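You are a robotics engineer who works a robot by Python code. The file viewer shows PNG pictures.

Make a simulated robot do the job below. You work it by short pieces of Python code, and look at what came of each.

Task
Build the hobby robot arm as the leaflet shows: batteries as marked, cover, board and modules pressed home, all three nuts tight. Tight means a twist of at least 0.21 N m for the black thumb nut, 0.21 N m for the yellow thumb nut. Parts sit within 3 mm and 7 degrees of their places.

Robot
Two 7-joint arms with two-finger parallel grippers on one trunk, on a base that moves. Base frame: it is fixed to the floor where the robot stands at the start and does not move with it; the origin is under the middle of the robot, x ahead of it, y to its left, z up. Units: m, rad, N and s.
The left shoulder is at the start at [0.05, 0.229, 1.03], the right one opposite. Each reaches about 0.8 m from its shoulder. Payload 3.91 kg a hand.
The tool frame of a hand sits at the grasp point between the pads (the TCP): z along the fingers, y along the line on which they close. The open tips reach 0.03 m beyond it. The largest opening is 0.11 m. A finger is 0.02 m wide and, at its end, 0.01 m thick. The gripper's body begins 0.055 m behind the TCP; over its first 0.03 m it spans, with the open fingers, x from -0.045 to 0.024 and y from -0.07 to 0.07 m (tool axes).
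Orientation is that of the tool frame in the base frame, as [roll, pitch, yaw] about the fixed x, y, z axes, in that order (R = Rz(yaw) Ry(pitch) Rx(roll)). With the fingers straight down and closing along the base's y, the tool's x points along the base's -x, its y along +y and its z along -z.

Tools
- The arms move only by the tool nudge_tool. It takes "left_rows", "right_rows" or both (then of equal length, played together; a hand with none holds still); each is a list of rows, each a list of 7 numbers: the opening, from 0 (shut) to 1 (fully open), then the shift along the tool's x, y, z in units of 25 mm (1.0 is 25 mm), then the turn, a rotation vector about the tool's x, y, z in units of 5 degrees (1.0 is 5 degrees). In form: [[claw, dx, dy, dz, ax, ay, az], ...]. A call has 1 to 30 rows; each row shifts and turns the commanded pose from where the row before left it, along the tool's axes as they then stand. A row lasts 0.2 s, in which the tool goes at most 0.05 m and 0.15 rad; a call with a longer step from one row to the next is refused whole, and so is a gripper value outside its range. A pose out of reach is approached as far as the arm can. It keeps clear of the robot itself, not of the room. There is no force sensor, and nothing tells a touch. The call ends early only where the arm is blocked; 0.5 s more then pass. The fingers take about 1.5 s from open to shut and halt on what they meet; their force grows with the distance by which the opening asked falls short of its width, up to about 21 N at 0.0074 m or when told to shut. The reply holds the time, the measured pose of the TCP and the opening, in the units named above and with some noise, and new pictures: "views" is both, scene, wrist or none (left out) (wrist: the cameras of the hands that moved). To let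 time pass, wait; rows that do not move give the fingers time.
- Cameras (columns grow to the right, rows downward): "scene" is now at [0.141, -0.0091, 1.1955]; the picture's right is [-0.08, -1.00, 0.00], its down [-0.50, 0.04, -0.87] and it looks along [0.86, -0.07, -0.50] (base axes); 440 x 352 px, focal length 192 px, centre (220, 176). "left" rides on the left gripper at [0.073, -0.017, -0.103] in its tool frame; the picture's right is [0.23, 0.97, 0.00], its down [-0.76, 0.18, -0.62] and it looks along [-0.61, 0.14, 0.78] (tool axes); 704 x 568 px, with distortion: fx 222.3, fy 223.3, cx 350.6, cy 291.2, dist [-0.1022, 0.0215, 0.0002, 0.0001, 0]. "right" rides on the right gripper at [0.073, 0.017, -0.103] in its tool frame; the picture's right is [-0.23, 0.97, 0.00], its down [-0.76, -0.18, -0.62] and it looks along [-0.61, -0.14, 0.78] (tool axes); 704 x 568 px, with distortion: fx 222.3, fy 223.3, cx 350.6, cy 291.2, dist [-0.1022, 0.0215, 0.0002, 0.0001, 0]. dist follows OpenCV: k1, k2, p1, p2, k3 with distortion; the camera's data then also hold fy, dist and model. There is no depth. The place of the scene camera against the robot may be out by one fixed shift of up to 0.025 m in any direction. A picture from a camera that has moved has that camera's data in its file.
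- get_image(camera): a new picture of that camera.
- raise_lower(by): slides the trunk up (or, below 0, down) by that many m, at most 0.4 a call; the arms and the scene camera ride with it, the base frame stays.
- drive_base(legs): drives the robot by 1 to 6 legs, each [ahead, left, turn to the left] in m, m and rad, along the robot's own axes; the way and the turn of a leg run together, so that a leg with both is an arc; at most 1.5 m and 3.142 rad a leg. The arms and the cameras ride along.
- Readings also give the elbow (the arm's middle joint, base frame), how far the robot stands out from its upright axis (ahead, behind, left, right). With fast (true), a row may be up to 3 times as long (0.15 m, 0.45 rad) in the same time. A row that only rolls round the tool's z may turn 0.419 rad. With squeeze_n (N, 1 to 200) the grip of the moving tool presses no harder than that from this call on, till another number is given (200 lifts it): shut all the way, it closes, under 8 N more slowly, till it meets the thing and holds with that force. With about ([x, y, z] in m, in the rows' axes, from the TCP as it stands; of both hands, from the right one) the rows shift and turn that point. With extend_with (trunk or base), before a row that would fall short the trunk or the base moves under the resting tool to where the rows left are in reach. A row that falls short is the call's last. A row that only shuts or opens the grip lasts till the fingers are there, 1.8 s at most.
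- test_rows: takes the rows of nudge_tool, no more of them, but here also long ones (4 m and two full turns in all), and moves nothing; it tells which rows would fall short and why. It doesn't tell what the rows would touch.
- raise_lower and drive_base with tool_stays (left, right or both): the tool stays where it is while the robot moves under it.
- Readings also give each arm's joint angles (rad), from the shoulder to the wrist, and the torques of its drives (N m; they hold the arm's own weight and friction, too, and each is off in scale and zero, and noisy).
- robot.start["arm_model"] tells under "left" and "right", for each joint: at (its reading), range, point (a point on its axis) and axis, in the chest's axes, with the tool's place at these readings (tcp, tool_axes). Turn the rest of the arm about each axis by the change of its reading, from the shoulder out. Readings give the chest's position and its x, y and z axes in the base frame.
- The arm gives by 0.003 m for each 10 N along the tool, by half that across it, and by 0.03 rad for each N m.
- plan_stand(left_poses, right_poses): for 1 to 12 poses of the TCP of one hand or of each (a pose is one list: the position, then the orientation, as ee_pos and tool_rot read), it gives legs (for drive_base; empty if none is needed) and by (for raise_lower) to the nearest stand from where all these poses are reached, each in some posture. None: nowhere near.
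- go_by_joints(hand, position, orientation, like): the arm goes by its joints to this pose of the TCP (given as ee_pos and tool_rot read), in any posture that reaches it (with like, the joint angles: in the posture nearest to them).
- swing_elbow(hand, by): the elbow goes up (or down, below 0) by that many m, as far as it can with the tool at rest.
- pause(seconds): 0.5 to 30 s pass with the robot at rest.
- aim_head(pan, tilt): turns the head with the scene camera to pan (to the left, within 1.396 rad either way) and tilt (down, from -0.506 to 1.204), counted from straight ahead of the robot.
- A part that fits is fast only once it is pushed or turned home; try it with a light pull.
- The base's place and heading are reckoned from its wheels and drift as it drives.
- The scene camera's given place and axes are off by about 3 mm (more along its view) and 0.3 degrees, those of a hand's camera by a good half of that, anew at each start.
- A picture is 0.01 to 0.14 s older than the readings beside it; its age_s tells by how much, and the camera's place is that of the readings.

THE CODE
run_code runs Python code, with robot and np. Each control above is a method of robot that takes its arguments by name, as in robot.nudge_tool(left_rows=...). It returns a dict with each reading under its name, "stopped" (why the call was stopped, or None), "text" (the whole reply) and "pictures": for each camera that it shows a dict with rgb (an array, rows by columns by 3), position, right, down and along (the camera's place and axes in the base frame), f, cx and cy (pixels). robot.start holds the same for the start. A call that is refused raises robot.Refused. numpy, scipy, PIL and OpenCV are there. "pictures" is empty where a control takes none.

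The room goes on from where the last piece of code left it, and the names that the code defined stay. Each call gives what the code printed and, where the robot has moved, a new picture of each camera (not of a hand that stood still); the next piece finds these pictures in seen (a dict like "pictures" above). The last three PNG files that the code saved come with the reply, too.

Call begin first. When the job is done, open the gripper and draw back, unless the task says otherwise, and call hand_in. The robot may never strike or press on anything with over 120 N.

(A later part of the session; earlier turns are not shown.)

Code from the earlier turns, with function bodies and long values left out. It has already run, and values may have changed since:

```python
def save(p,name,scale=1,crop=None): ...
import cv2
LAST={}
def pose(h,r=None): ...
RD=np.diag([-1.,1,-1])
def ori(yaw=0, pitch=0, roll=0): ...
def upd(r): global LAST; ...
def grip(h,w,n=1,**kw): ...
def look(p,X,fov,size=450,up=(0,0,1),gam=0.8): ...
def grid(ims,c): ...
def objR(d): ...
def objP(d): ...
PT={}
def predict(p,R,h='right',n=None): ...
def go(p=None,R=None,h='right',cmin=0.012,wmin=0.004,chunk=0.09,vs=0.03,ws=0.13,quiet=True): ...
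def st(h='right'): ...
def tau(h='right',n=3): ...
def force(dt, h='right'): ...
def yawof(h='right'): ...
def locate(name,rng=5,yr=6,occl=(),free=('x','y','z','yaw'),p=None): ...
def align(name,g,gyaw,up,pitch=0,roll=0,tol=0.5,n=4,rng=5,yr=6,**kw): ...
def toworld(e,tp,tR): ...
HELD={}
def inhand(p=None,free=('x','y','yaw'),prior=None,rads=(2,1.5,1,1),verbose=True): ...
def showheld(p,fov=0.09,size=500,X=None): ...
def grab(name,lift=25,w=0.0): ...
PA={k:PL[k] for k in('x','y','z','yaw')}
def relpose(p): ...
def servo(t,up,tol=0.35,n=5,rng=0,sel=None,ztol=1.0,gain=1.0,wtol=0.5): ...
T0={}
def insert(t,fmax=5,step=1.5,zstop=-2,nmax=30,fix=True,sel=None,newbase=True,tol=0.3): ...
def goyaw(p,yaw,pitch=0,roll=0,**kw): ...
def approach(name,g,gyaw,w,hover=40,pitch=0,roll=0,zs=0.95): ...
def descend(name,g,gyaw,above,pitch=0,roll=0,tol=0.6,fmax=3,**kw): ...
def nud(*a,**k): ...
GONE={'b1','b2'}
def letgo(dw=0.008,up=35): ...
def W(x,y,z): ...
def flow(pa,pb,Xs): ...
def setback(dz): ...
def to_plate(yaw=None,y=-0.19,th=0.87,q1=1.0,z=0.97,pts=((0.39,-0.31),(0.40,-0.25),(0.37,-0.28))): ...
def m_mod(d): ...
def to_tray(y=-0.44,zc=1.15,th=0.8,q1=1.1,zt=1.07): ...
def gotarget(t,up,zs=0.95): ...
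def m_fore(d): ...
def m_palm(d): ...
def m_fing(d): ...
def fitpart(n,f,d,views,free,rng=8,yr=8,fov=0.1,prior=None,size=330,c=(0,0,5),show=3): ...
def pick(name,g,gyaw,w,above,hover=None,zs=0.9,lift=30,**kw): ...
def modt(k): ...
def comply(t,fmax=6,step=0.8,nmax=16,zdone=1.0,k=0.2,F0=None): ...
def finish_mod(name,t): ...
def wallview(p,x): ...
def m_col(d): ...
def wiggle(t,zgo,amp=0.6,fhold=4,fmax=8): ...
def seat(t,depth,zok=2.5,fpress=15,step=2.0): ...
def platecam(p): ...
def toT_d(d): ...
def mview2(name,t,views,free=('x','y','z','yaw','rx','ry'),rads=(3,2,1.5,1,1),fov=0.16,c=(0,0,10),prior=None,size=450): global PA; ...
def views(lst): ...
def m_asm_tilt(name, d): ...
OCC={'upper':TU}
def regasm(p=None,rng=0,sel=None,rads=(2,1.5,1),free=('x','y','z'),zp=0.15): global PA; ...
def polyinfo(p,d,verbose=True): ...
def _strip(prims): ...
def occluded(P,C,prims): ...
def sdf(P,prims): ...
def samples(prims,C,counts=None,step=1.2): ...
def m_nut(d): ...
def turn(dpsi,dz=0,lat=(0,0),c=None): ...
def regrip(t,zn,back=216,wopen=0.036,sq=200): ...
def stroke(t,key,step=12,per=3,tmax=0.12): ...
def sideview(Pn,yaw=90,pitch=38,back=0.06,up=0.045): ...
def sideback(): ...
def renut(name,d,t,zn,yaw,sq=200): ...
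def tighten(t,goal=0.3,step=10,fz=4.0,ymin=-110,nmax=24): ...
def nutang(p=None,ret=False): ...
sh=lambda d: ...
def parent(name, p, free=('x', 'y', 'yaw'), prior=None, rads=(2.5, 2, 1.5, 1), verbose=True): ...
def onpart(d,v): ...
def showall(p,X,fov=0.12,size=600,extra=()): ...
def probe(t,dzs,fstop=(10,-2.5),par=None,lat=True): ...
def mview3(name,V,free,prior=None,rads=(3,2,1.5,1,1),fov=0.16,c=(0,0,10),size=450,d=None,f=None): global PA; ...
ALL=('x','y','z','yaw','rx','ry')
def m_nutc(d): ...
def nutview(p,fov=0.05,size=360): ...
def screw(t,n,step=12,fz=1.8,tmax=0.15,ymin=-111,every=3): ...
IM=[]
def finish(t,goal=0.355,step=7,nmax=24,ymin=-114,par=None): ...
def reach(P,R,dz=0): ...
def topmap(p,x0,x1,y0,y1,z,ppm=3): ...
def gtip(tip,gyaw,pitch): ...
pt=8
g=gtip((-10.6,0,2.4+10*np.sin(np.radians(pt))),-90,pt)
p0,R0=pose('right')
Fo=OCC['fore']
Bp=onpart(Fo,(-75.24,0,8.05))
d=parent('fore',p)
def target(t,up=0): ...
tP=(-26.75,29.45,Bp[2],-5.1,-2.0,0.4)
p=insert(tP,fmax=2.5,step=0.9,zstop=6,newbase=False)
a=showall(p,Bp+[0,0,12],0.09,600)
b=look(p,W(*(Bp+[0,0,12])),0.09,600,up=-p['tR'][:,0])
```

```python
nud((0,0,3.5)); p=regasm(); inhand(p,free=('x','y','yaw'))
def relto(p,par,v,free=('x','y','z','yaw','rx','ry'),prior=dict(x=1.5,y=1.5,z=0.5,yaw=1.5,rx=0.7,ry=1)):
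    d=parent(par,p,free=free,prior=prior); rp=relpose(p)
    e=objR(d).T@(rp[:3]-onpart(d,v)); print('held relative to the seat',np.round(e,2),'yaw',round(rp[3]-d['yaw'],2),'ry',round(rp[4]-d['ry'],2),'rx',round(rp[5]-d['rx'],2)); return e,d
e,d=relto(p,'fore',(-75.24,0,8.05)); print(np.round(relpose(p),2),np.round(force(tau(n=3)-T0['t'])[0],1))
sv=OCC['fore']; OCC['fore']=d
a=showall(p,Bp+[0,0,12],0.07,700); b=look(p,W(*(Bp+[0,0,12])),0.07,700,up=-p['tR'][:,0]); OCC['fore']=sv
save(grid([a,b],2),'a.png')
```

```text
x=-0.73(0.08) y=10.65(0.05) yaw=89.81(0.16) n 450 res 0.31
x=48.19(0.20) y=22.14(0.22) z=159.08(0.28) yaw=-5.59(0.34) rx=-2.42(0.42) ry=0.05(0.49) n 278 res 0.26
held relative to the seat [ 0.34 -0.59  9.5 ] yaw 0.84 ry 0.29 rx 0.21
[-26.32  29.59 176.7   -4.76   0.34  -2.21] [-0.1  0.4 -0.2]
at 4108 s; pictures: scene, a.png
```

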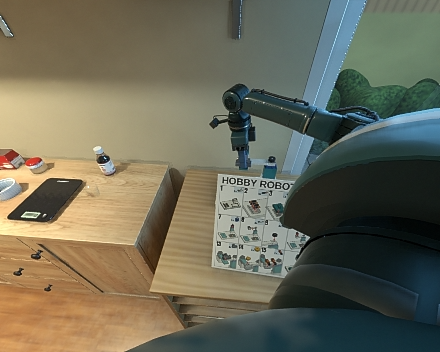

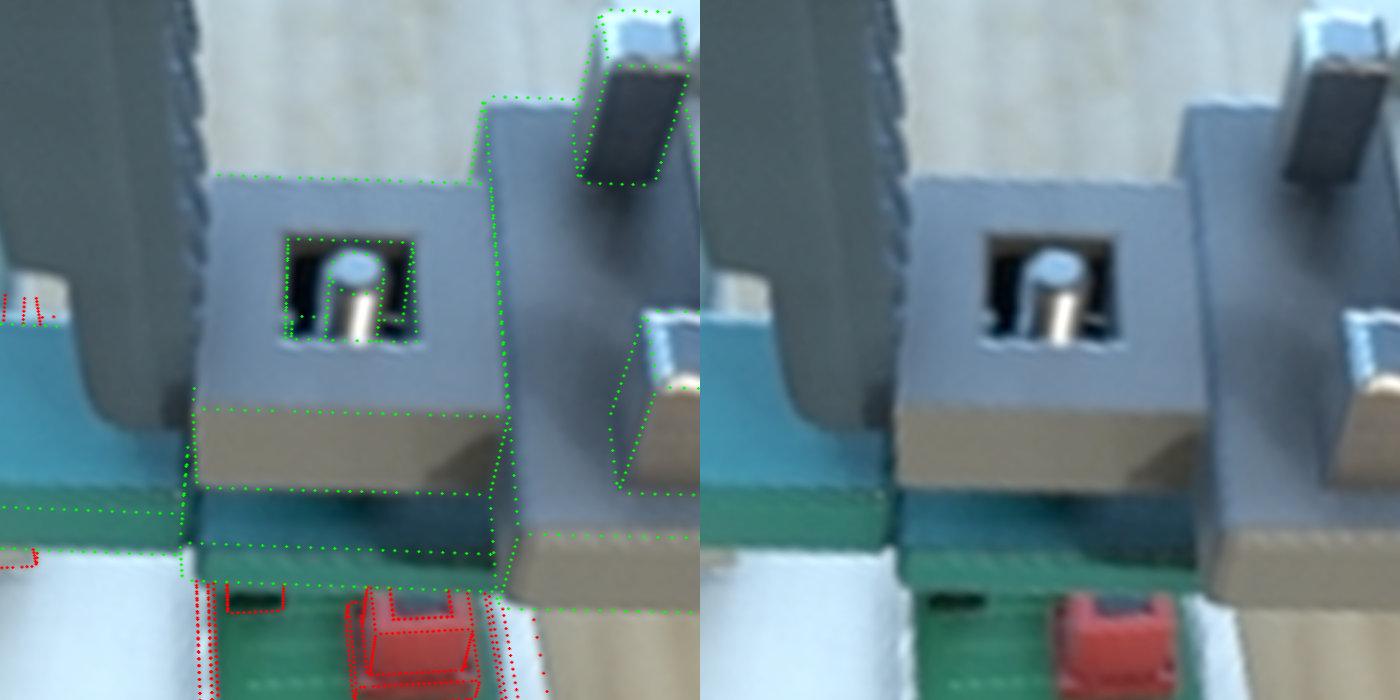

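```python
tP=(-26.7,30.0,Bp[2],-5.5,-2.2,0.2)
nud((-0.3,0.5,0),(0,0,-0.7))
def workdown(t,zgo,fhold=2.0,amp=0.6,n=20):
    log=[]; cur=np.zeros(3); pat=[(0,0),(0,0),(0,0),(0,1),(-1,1),(-1,0),(-1,-1),(0,-1),(1,-1),(1,0),(1,1),(0,2),(-2,1),(-2,-1),(0,-2),(2,-1),(2,1),(0,0),(0,0),(0,0)]
    F,M=force(tau(n=2)-T0['t'])
    for dx,dy in pat[:n]:
        dz=float(np.clip((-F[2]-fhold)/1.5,-1.0,1.0)); nxt=np.array([dx*amp,dy*amp,0]); nud(nxt-cur+[0,0,dz]); cur=nxt
        p=regasm(); e=relpose(p)[:3]-np.array(t[:3]); F,M=force(tau(n=3)-T0['t']); log.append(f'z{e[2]:.1f}({e[0]:.1f},{e[1]:.1f})F({F[0]:.1f},{F[1]:.1f},{-F[2]:.1f})')
        if e[2]+0.7*max(-F[2],0)<zgo: print('in',' '.join(log)); return True
    nud(-cur); print('not in',' '.join(log)); return False
ok=workdown(tP,7.3)
p=regasm()
save(look(p,W(*(Bp+[0,0,12])),0.09,700,up=-p['tR'][:,0]),'a.png')
```

```text
in z8.5(0.3,0.2)F(0.2,-0.0,0.7) z8.1(0.5,0.1)F(0.2,-0.3,1.3) z7.7(0.3,0.0)F(0.6,-0.4,1.7) z6.3(-0.1,0.4)F(0.3,0.7,1.3)
at 4117 s; pictures: scene, a.png
```

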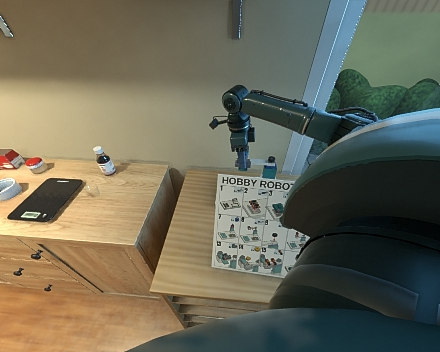

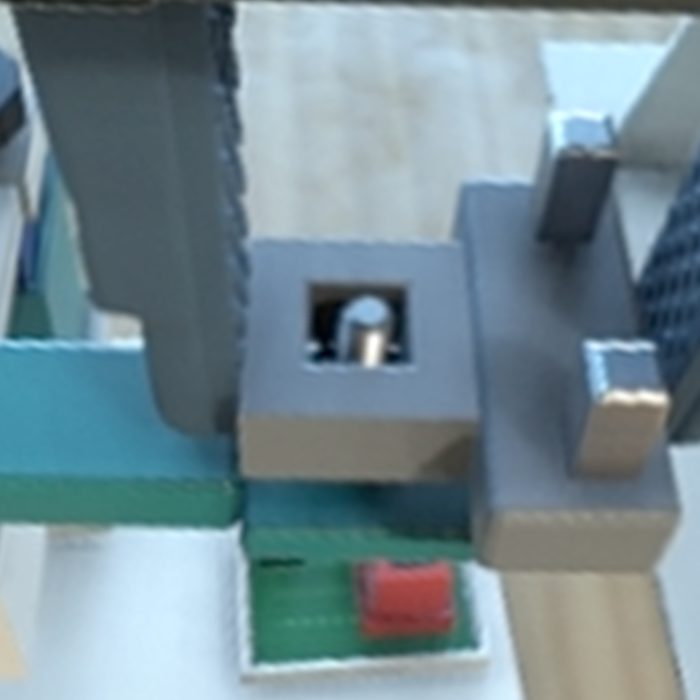

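```python
def peck(t,offs,zup,zgo,fmax=1.8,step=0.7):
    ims=[]
    for ox,oy in offs:
        t2=(t[0]+ox,t[1]+oy)+tuple(t[2:])
        p=regasm(); z=relpose(p)[2]-t[2]; nud((0,0,max(zup-z,0)+0.8))
        p=servo(t2,zup,gain=0.55,n=6,tol=0.25,ztol=1.2,wtol=0.8); nud((0,0,-0.5)); T0['t']=tau(n=4); log=[]
        for i in range(12):
            nud((0,0,-step)); p=regasm(); e=relpose(p)[:3]-np.array(t[:3]); F,M=force(tau(n=3)-T0['t']); log.append(f'z{e[2]:.1f}({e[0]:.1f},{e[1]:.1f})F{-F[2]:.1f}')
            if -F[2]>fmax or e[2]<zgo: break
        print((ox,oy),' '.join(log)); IM.append(look(p,objP(toworld(HELD['d'],p['tp'],p['tR']))+[0,0,0.01],0.05,450,up=-p['tR'][:,0]))
        if e[2]<zgo and -F[2]<fmax: return t2
    return None
IM=[]
r=peck(tP,[(-0.7,0.0)],10.5,4.5); print(r)
save(grid(IM,1),'a.png')
```

```text
rel [-27.36  30.05 177.69  -5.25   0.41  -2.14] err [-0.04 -0.05  0.36] it 5 res 0.28 n 1215
(-0.7, 0.0) z10.2(-0.7,0.0)F-0.1 z9.6(-0.7,-0.0)F0.5 z7.6(-0.9,-0.4)F0.9 z7.5(-0.9,-0.4)F0.8 z7.1(-1.2,-0.3)F1.8 z5.3(-1.2,-1.0)F-0.2 z5.1(-1.0,-0.1)F-0.2 z5.1(-1.1,-0.1)F-0.1 z3.9(-1.1,-0.6)F-0.2
(-27.4, 30.0, np.float64(167.55134828403627), -5.5, -2.2, 0.2)
at 4142 s; pictures: scene, right, a.png
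```

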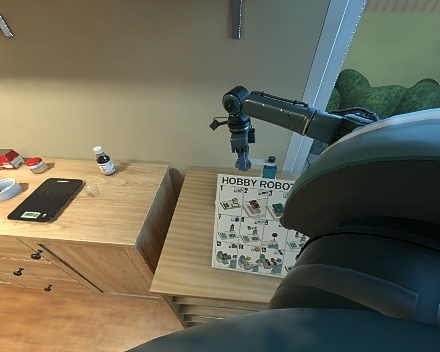

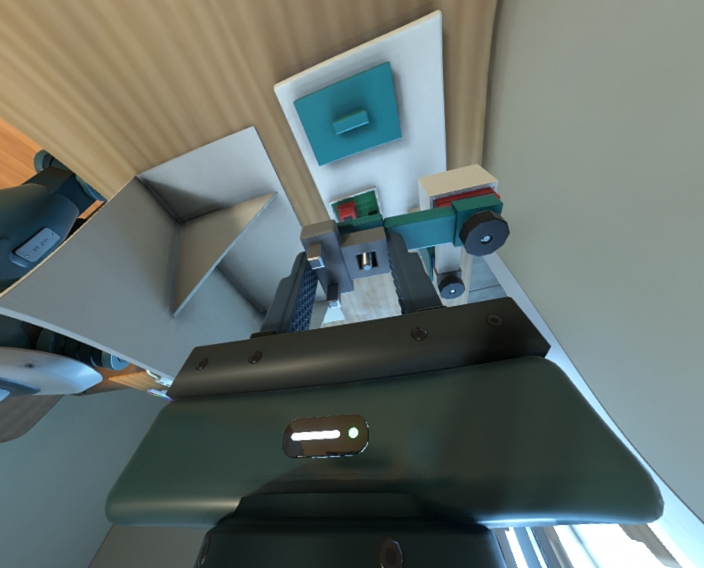

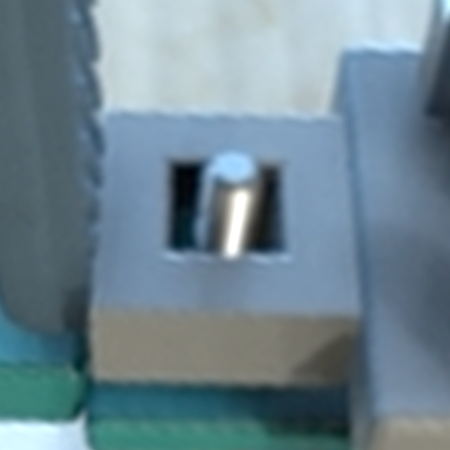

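```python
tP=(-27.7,29.6)+tuple(tP[2:])
p=comply(tP,fmax=2.2,step=0.8,nmax=10,zdone=-0.5,k=0.15)
a=look(p,objP(toworld(HELD['d'],p['tp'],p['tR']))+[0,0,0.01],0.08,450,up=-p['tR'][:,0])
letgo(dw=0.012,up=45)
OCC['palm']=dict(sh(PT['palm']),x=-27.6,y=29.4,z=167.3,yaw=-5.3,rx=-2.3,ry=0.2)
VP=[(W(-15,10,270),-60),(W(-10,25,265),0),(W(-15,20,265),50),(W(-20,20,265),90)]
p0,R0=pose('right'); go([p0[0]+0.01,p0[1],1.07],R0)
V=views(VP)
ims=mview3('palm',V,ALL,c=(-10,0,12),fov=0.1)
ims2=mview3('fore',V,ALL,c=(-40,0,10),fov=0.17,rads=(3,2,1.5,1,1),prior=dict(rx=1,ry=1))
Fo=OCC['fore']; print('palm in forearm frame',objR(Fo).T@(objP(OCC['palm'])-objP(Fo))*1e3)
save(grid([a]+ims+ims2[:3],4),'a.png')
```

```text
z2.5(-0.1,-0.4)F(-0.7,-0.1,-0.1) z1.7(-0.1,0.1)F(-0.8,0.4,-0.0) z1.8(-0.1,0.2)F(-0.8,0.6,-0.2) z0.4(-0.1,0.0)F(-0.5,0.2,-0.0) z0.1(-0.3,0.3)F(-1.0,-1.2,1.2) z-0.5(-0.2,0.2)F(-0.3,-0.9,1.8) z-0.6(-0.2,0.2)F(-0.3,-0.8,1.6) z-1.2(-0.2,0.5)F(-0.1,-1.3,2.8)
F at release [ 0.5  0.5 -1.2]
palm on plate: x=-26.44(0.10) y=28.30(0.12) z=166.11(0.24) yaw=-5.09(0.11) rx=-2.60(0.32) ry=-0.55(0.24) n 1731 res 0.32
fore on plate: x=48.01(0.15) y=22.16(0.12) z=159.96(0.27) yaw=-5.13(0.10) rx=-2.30(0.33) ry=-0.29(0.25) n 1133 res 0.29
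palm in forearm frame [-74.667   -0.7993   6.5001]
at 4172 s; pictures: scene, right, a.png
```

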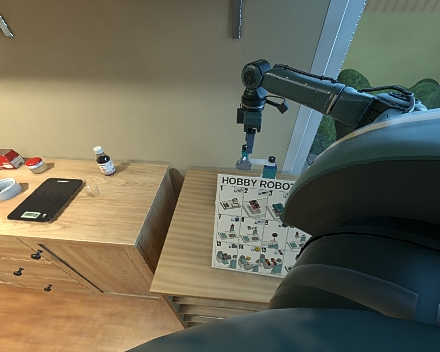

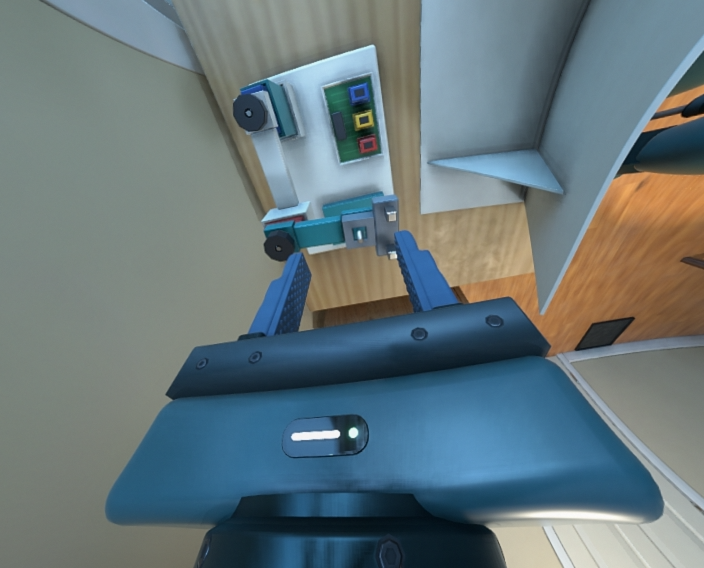

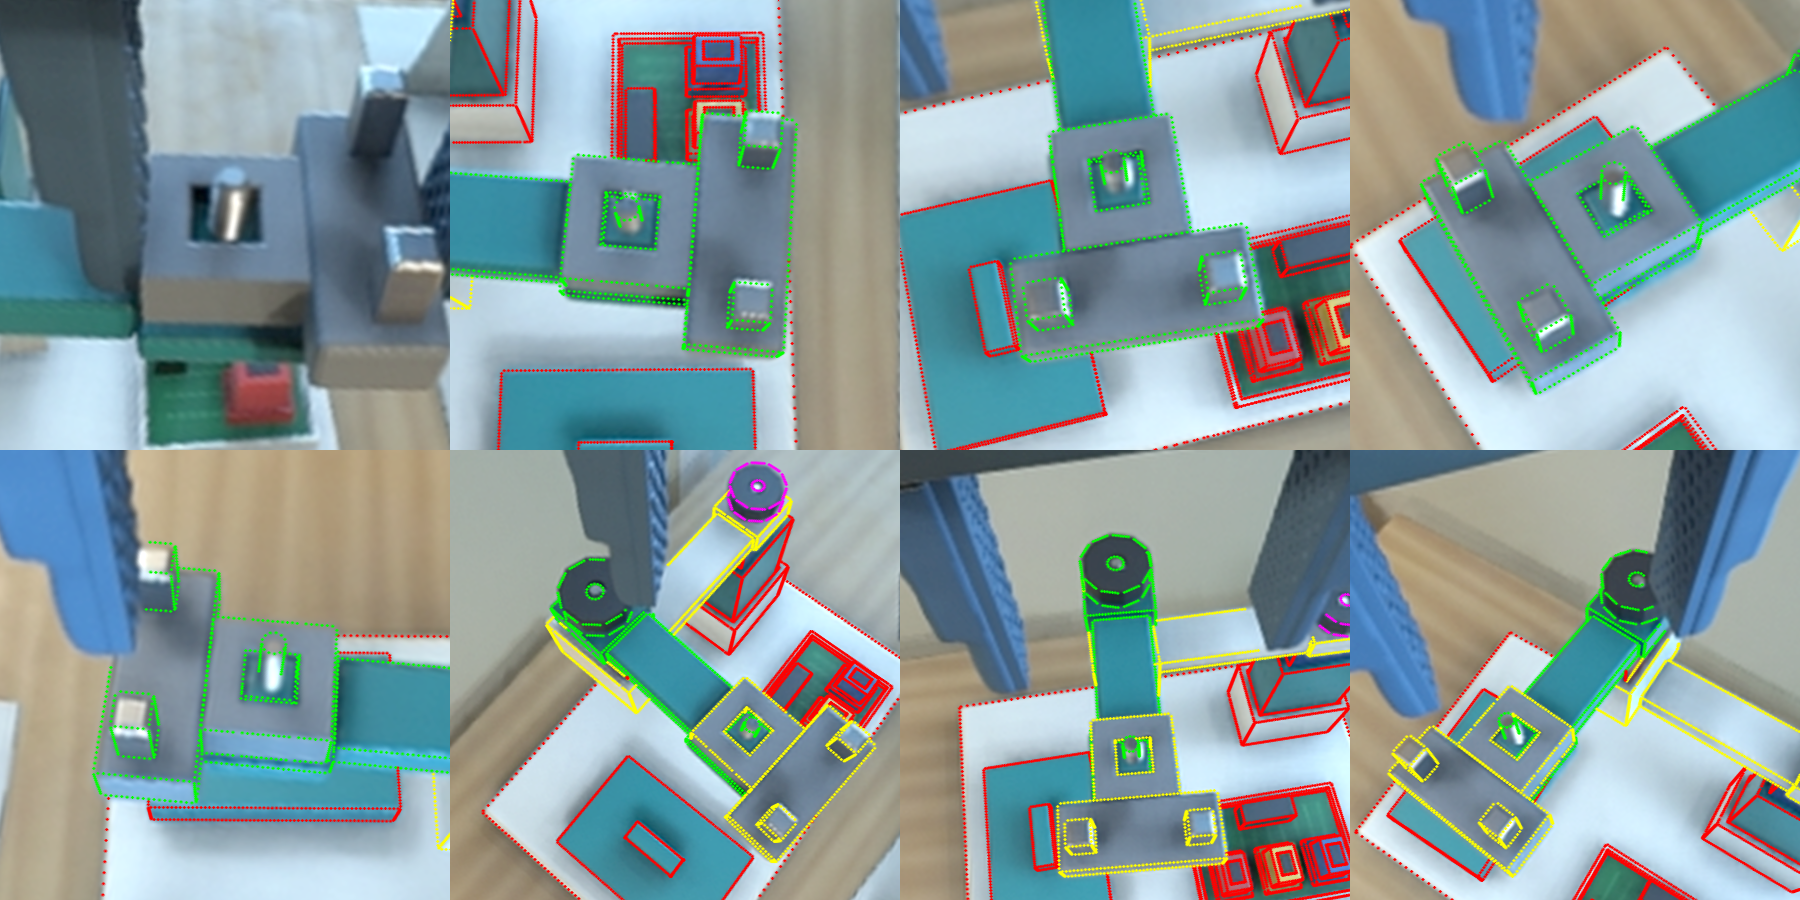

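```python
p0,R0=pose('right'); go([p0[0]+0.02,p0[1],1.10],R0); goyaw([0.42,-0.32,1.11],40)
to_tray(th=0.75,zt=1.11)
grip('right',0.05)
V=views([((0.29,-0.86,0.90),0),((0.28,-0.85,0.89),-45),((0.27,-0.87,0.89),30)])
ims=fitpart('nuty',m_nutc,PT['nuty'],V,['yaw'],rng=12,yr=18,fov=0.08,c=(0,0,8),size=400); PT['nuty'].pop('_off',None)
g=(0,0,36.0)
a=approach('nuty',g,6,0.038,hover=30,zs=0.87); b=descend('nuty',g,6,12,tol=0.5)
print(grip('right',0.0)); upd(robot.pause(seconds=1.0)); print(LAST['right_opening'])
d,p=locate('nuty',0); print('nut yaw rel. hand',d['yaw']-yawof())
save(grid(ims+[cv2.resize(b['rgb'],(400,400))],4),'a.png')
```

```text
base [-0.274  -0.4393  0.7479] chest z 1.2785
nuty: x=272.19(0.48) y=-866.70(0.48) yaw=-13.33(1.67) n 352 res 0.16
p [ 273.4 -868.5  847.3] yaw -7.2 q [ 1.13  2.07 -1.81  1.49  1.89 -0.97  0.17] clr [0.216 0.233] open 0.0376
nuty at [ 271.7 -867.5  783.3  -12.8] left err [-1.1  0.4  1.5] [-0.3 -0.   0.4] res 0.18 n 119 it 0
nuty at [ 271.8 -866.9  783.3  -11.7] left err [-0.2 -0.2 -0.4] [ 0.2 -0.   1.7] res 0.28 n 119 it 3
down [(4, 0.4), (7, -0.3), (10, 0.5), (11, 0.9)] F [ 1.  -0.1 -0.9]
nuty at [ 271.2 -867.1  783.3  -12.2] left err [-0.3  0.3  0.9] [-0.1  0.2 -0.5] res 0.22 n 123 it 2
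0.0264
0.0264
nut yaw rel. hand -6.008950112142235
at 4209 s; pictures: scene, right, left, a.png
```

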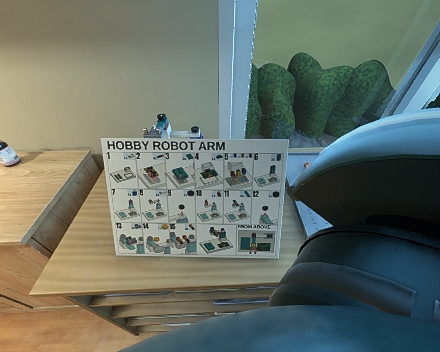

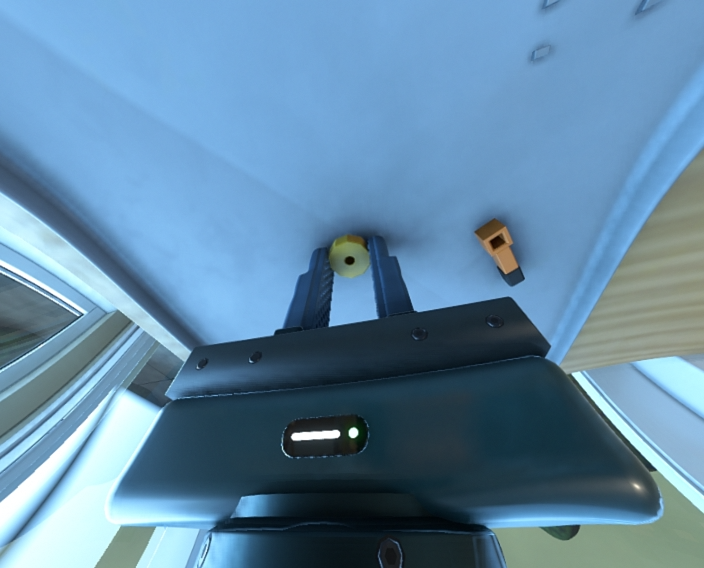

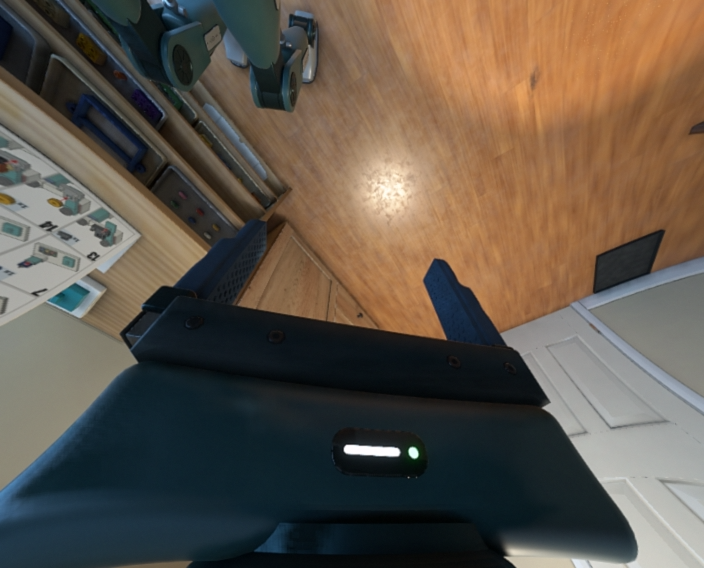

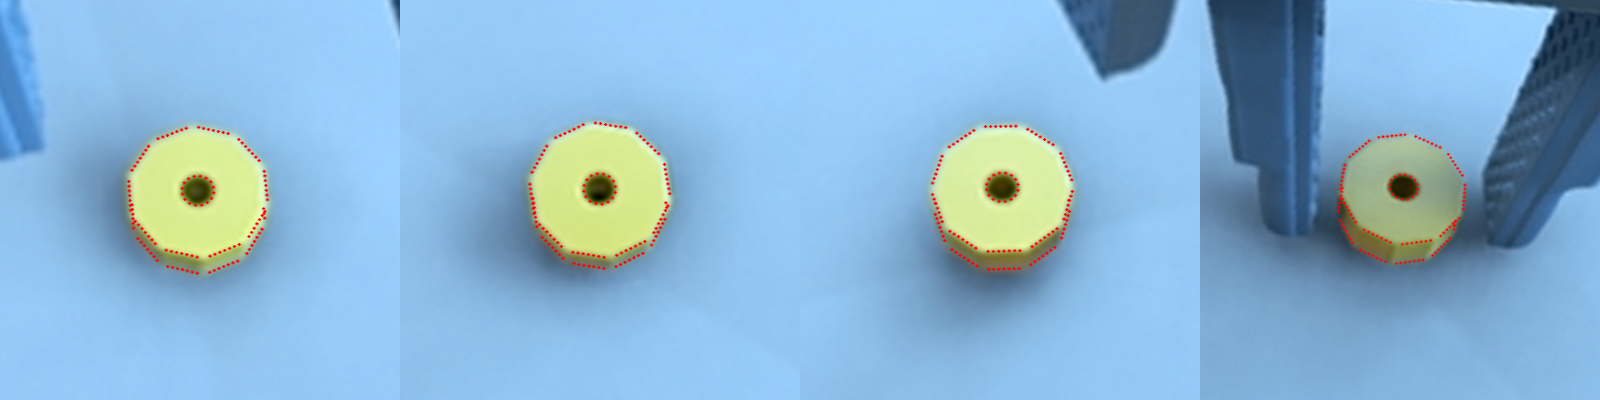

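```python
grip('right',0.037); upd(robot.pause(seconds=0.5))
d,p=align('nuty',g,-5,0,tol=0.5,rng=0,n=4)
p=grab('nuty',lift=30); GONE.add('nuty'); print(sh(HELD['d']),LAST['right_opening'])
save(showheld(p,fov=0.07,size=600),'a.png')
```

```text
nuty at [ 270.8 -867.3  783.3  -11.1] left err [ 0.4 -0.1  0.3] [-0.   0.2  0.3] res 0.33 n 119 it 3
opening 0.0252 in hand {'x': 0.43, 'y': -0.2, 'z': -35.7, 'yaw': 5.02, 'rx': -0.04, 'ry': 0.18}
x=0.41(0.13) y=-0.40(0.17) yaw=5.13(1.75) n 83 res 0.3
{'x': 0.41, 'y': -0.4, 'z': -35.7, 'yaw': 5.13, 'r': 14.0, 'ri': 3.1, 'h': 10.0, 'c': 4.0, 'rc': 9.7, 'ry': 0.18, 'rx': -0.04} 0.0252
at 4218 s; pictures: scene, right, a.png
```

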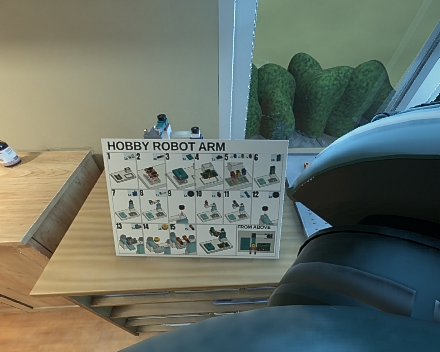

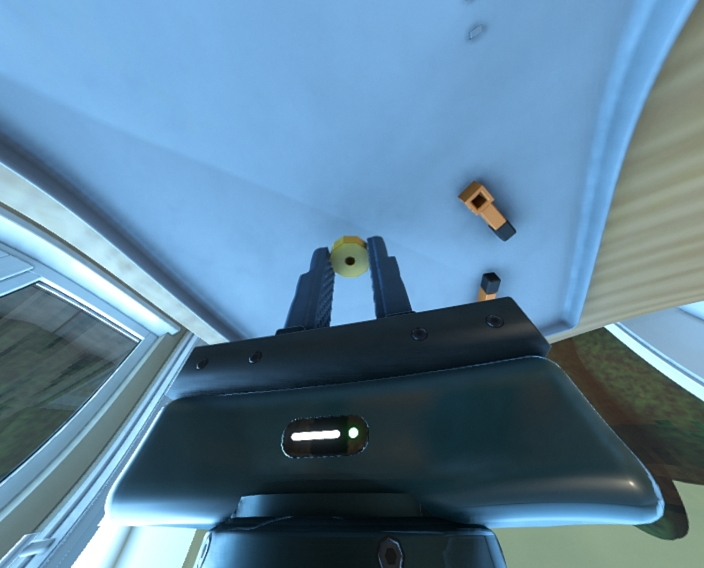

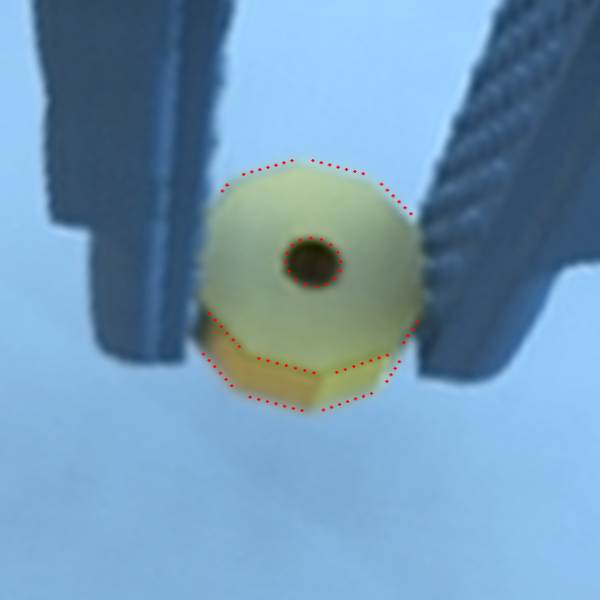

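```python
r=to_plate(yaw=30,y=-0.24,z=1.08,pts=((0.40,-0.31),(0.42,-0.24),(0.39,-0.28)))
p=inhand(free=('x','y')); HELD['d'].update(rx=0,ry=0); YN=HELD['d']['yaw']
Pm=OCC['palm']; H=onpart(Pm,(0,0,13.4)); Tp=onpart(OCC['fore'],(-75.24,0,34.2)); print('hub top',H,'stud top',Tp)
for yw in (90,0,-90,-100):
    cl,mg,em,q=predict(W(H[0],H[1],215),ori(yw),'right'); print(yw,np.round(cl,3),round(mg,2),round(em,4),np.round(q,2))
tY=(-26.6,29.6,H[2],85+YN)
P,R=target(tY,36); goyaw([P[0],P[1],1.08],85); go(P,R)
p=servo(tY,30,gain=0.7,n=4); st()
d=parent('palm',p); print(onpart(d,(0,0,13.4)))
save(grid([showall(p,H+[0,0,12],0.09,700),look(p,W(*(H+[0,0,12])),0.09,700,up=-p['tR'][:,0])],2),'a.png')
```

```text
base [-0.2744 -0.2398  0.8699] chest z 1.2807
stance [ 406.05 -280.12  804.29   -0.37    0.28] sd [0.12 0.47 0.54 0.03 0.03]
x=0.40(0.13) y=-0.24(0.17) n 82 res 0.32
hub top [-26.5155  28.9162 179.4966] stud top [-26.9806  30.2652 193.7534]
90 [0.075 0.091] 0.42 0.0 [ 0.9   1.38 -1.01  1.55  1.46 -1.47 -0.56]
0 [0.073 0.101] 0.43 0.0 [ 0.89  1.38 -1.    1.55  1.45 -1.47  1.01]
-90 [0.077 0.094] 0.42 0.0 [ 0.88  1.38 -0.99  1.55  1.45 -1.47  2.58]
-100 [0.075 0.094] 0.25 0.0 [ 0.88  1.38 -0.99  1.55  1.45 -1.47  2.76]
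rel [-26.5   29.59 210.16  90.12  -0.12  -0.05] err [-0.1   0.01 -0.67] it 2 res 0.27 n 2392
p [ 378.7 -249.2 1050.5] yaw 84.4 q [ 0.92  1.39 -0.94  1.57  1.46 -1.56 -0.46] clr [0.081 0.107] open 0.0252
x=-26.13(0.07) y=27.82(0.10) yaw=-4.48(0.24) n 332 res 0.2
[-26.2076  28.4373 179.4966]
at 4238 s; pictures: scene, right, left, a.png
```

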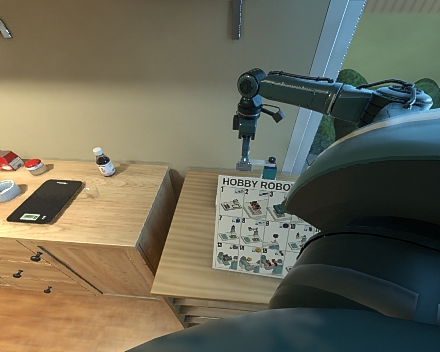

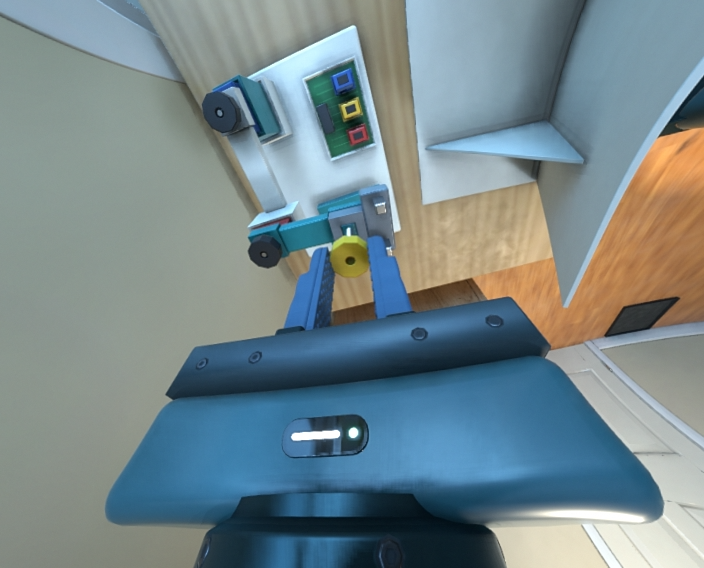

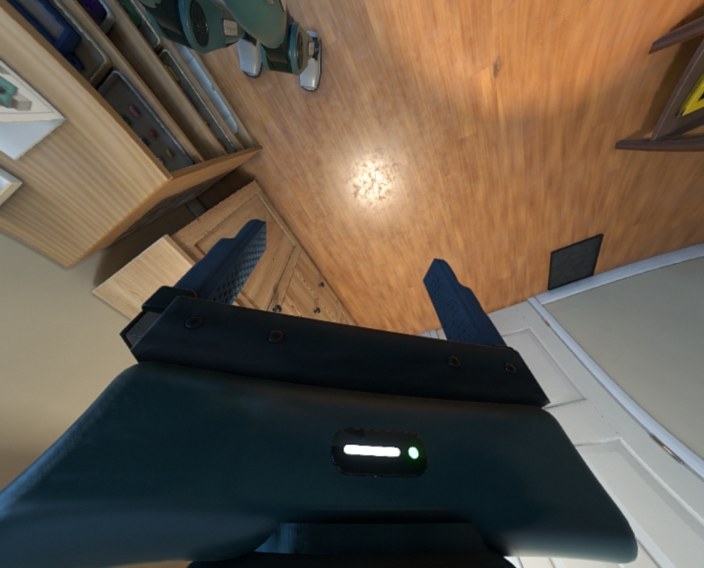

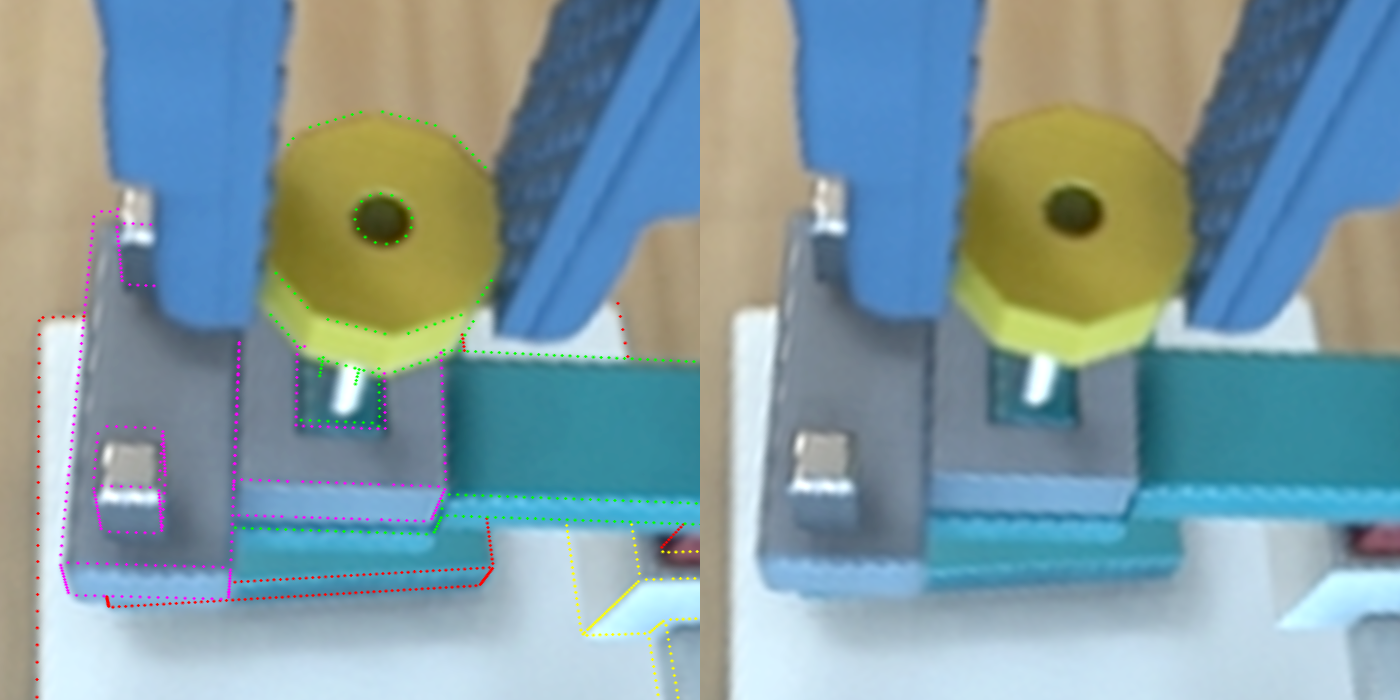

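```python
OCC['palm'].update(x=d['x'],y=d['y'],yaw=-4.8)
tY=(-26.3,28.9,H[2],85+YN)
p=servo(tY,18,gain=0.6,n=5)
p=insert(tY,fmax=2.0,step=0.9,zstop=0.5,nmax=24)
save(grid([showall(p,H+[0,0,8],0.09,700),look(p,W(*(H+[0,0,8])),0.09,700,up=-p['tR'][:,0])],2),'a.png')
```

```text
rel [-26.42  28.63 197.17  90.09  -0.05  -0.03] err [0.12 0.27 0.33] it 4 res 0.29 n 2474
z16.8(-0.2,-0.5)F0.2 z15.5(-0.2,0.5)F-0.1 z14.6(0.4,0.5)F-0.1 z13.7(0.6,-0.6)F-0.1 z12.4(0.5,0.6)F-0.3 z12.5(0.5,0.5)F0.0 z10.3(-0.6,0.3)F-0.2 z10.5(-0.4,-0.8)F-0.3 z9.2(0.5,0.2)F-0.3 z9.2(0.5,0.1)F-0.1 z8.2(-0.0,-0.8)F0.0 z6.6(0.0,0.4)F-0.1 z6.7(-0.0,0.2)F-0.2 z5.6(-0.1,-0.8)F-0.3 z4.3(-0.0,-0.4)F-0.1 z3.6(-0.1,0.1)F0.9 z3.3(-0.4,0.1)F1.7 z2.2(-0.5,0.4)F3.0
F [-0.  -0.3 -3. ] M [ 0.24  0.1  -0.04] rel [-26.76  29.27 181.67  90.27   0.14  -0.52] open 0.0252
at 4270 s; pictures: scene, right, a.png
```

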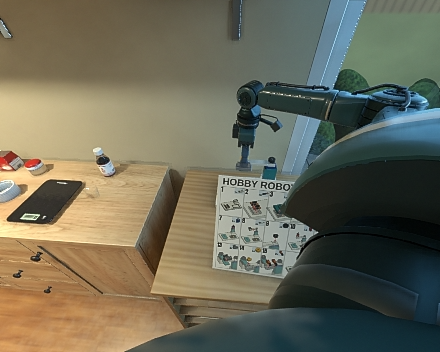

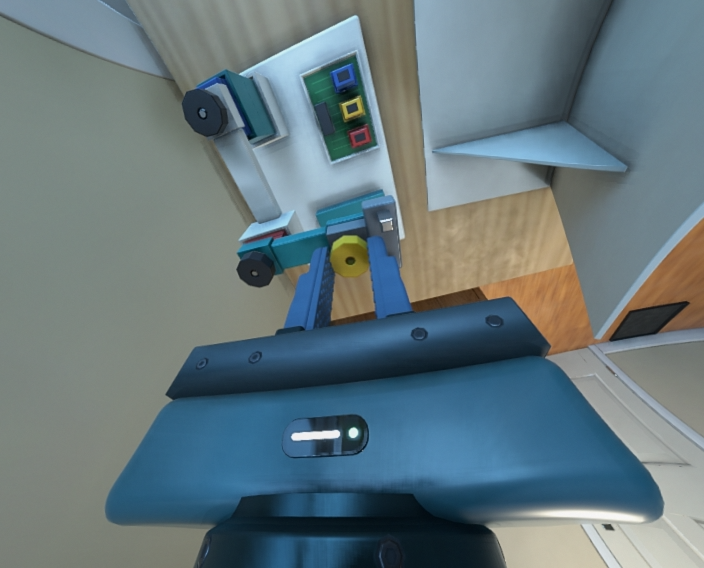

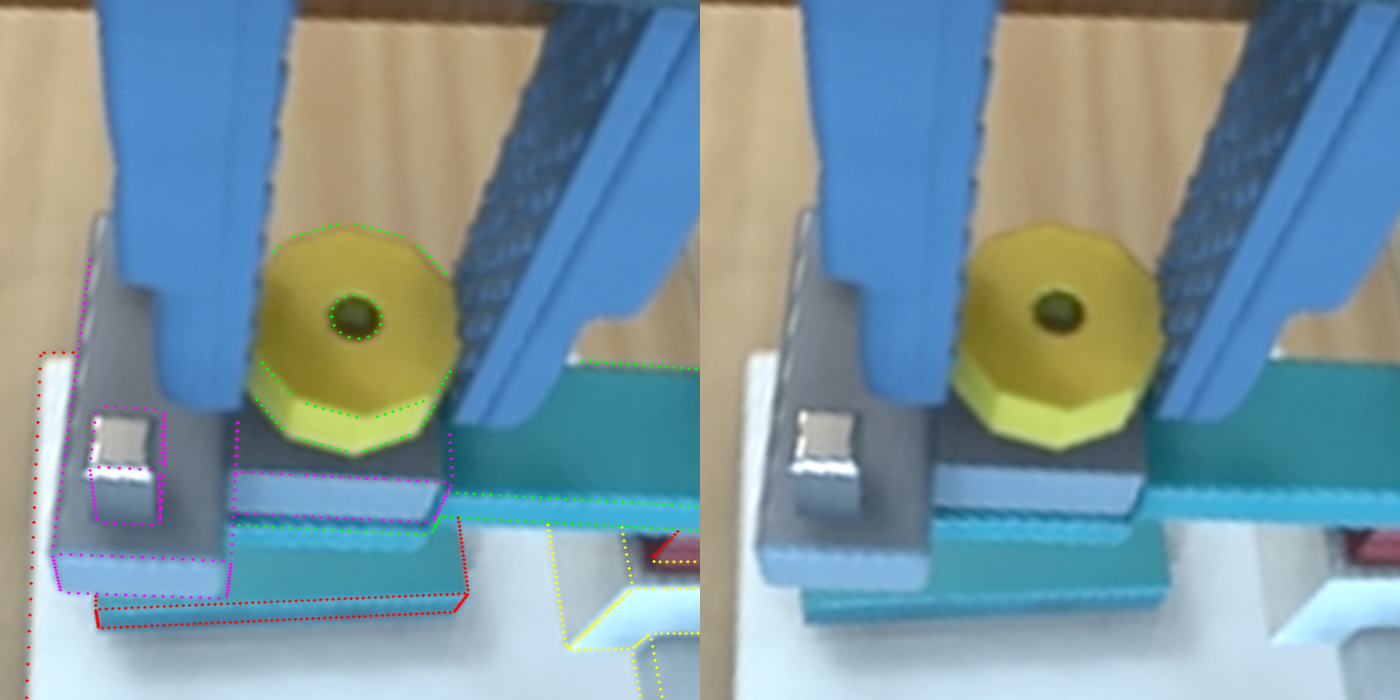

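```python
def nutview(p,fov=0.075,size=360):
    return look(p,objP(toworld(HELD['d'],p['tp'],p['tR']))+[0,0,0.008],fov,size,up=-p['tR'][:,0],gam=0.8)
nud((0,0,0.8)); IM=[]
hit=screw(tY,30,step=6,fz=1.5,tmax=0.05,ymin=-95,every=2); print(hit)
save(grid(IM,5),'a.png'); st()
```

```text
yaw 73 e(-0.1,0.2,3.7) F(-0.1,0.2,2.0) op 25.2 pl -0.5 t7 0.07/0.02 -0.04/0.00
yaw 61 e(-0.5,-0.1,2.9) F(0.1,0.9,2.6) op 25.2 pl -0.6 t7 0.03/0.01 0.06/-0.01
yaw 48 e(0.2,-0.0,3.7) F(-0.9,0.0,2.4) op 25.2 pl -0.5 t7 0.06/-0.01 0.02/0.01
yaw 37 e(0.1,-0.2,4.6) F(-0.2,0.0,2.5) op 25.2 pl -0.5 t7 0.03/0.03 -0.01/0.00
yaw 24 e(0.0,0.8,4.3) F(-0.8,0.4,0.7) op 25.2 pl -0.6 t7 0.05/0.01 0.02/-0.01
yaw 12 e(-0.2,0.1,3.6) F(-0.4,-0.5,2.2) op 25.2 pl -0.6 t7 0.02/-0.02 0.05/0.00
yaw 0 e(0.0,0.9,3.4) F(-0.3,1.0,1.5) op 25.2 pl -0.5 t7 0.02/-0.04 0.05/-0.02
yaw -11 e(-0.5,-0.0,4.1) F(-0.4,-0.3,0.9) op 25.2 pl -0.6 t7 -0.01/0.01 0.08/0.01
yaw -24 e(-0.8,0.6,3.2) F(-1.0,0.1,0.6) op 25.2 pl -0.6 t7 0.04/-0.01 0.04/-0.01
yaw -35 e(-0.3,1.1,2.6) F(-0.1,-0.9,2.2) op 25.2 pl -0.5 t7 0.03/0.00 0.05/-0.01
yaw -47 e(-0.1,-0.3,2.7) F(1.1,0.0,2.4) op 25.2 pl -0.5 t7 0.01/-0.02 -0.03/0.01
yaw -60 e(-0.3,0.4,4.1) F(-0.1,-0.7,1.9) op 25.2 pl -0.5 t7 0.06/-0.01 -0.03/0.00
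yaw -72 e(0.1,0.8,3.9) F(-0.0,0.1,2.6) op 25.2 pl -0.5 t7 0.06/-0.00 0.04/0.01
yaw -84 e(0.7,0.1,4.6) F(0.3,-0.5,1.7) op 25.2 pl -0.4 t7 0.03/-0.02 0.04/0.01
yaw -95 e(0.1,0.1,4.4) F(-0.4,-0.5,2.6) op 25.2 pl -0.4 t7 0.04/0.00 0.02/0.02
False
p [ 380.9 -251.4 1024.3] yaw -95.1 q [ 0.88  1.38 -0.97  1.55  1.45 -1.48  2.67] clr [0.08  0.108] open 0.0252
at 4338 s; pictures: scene, right, a.png
```

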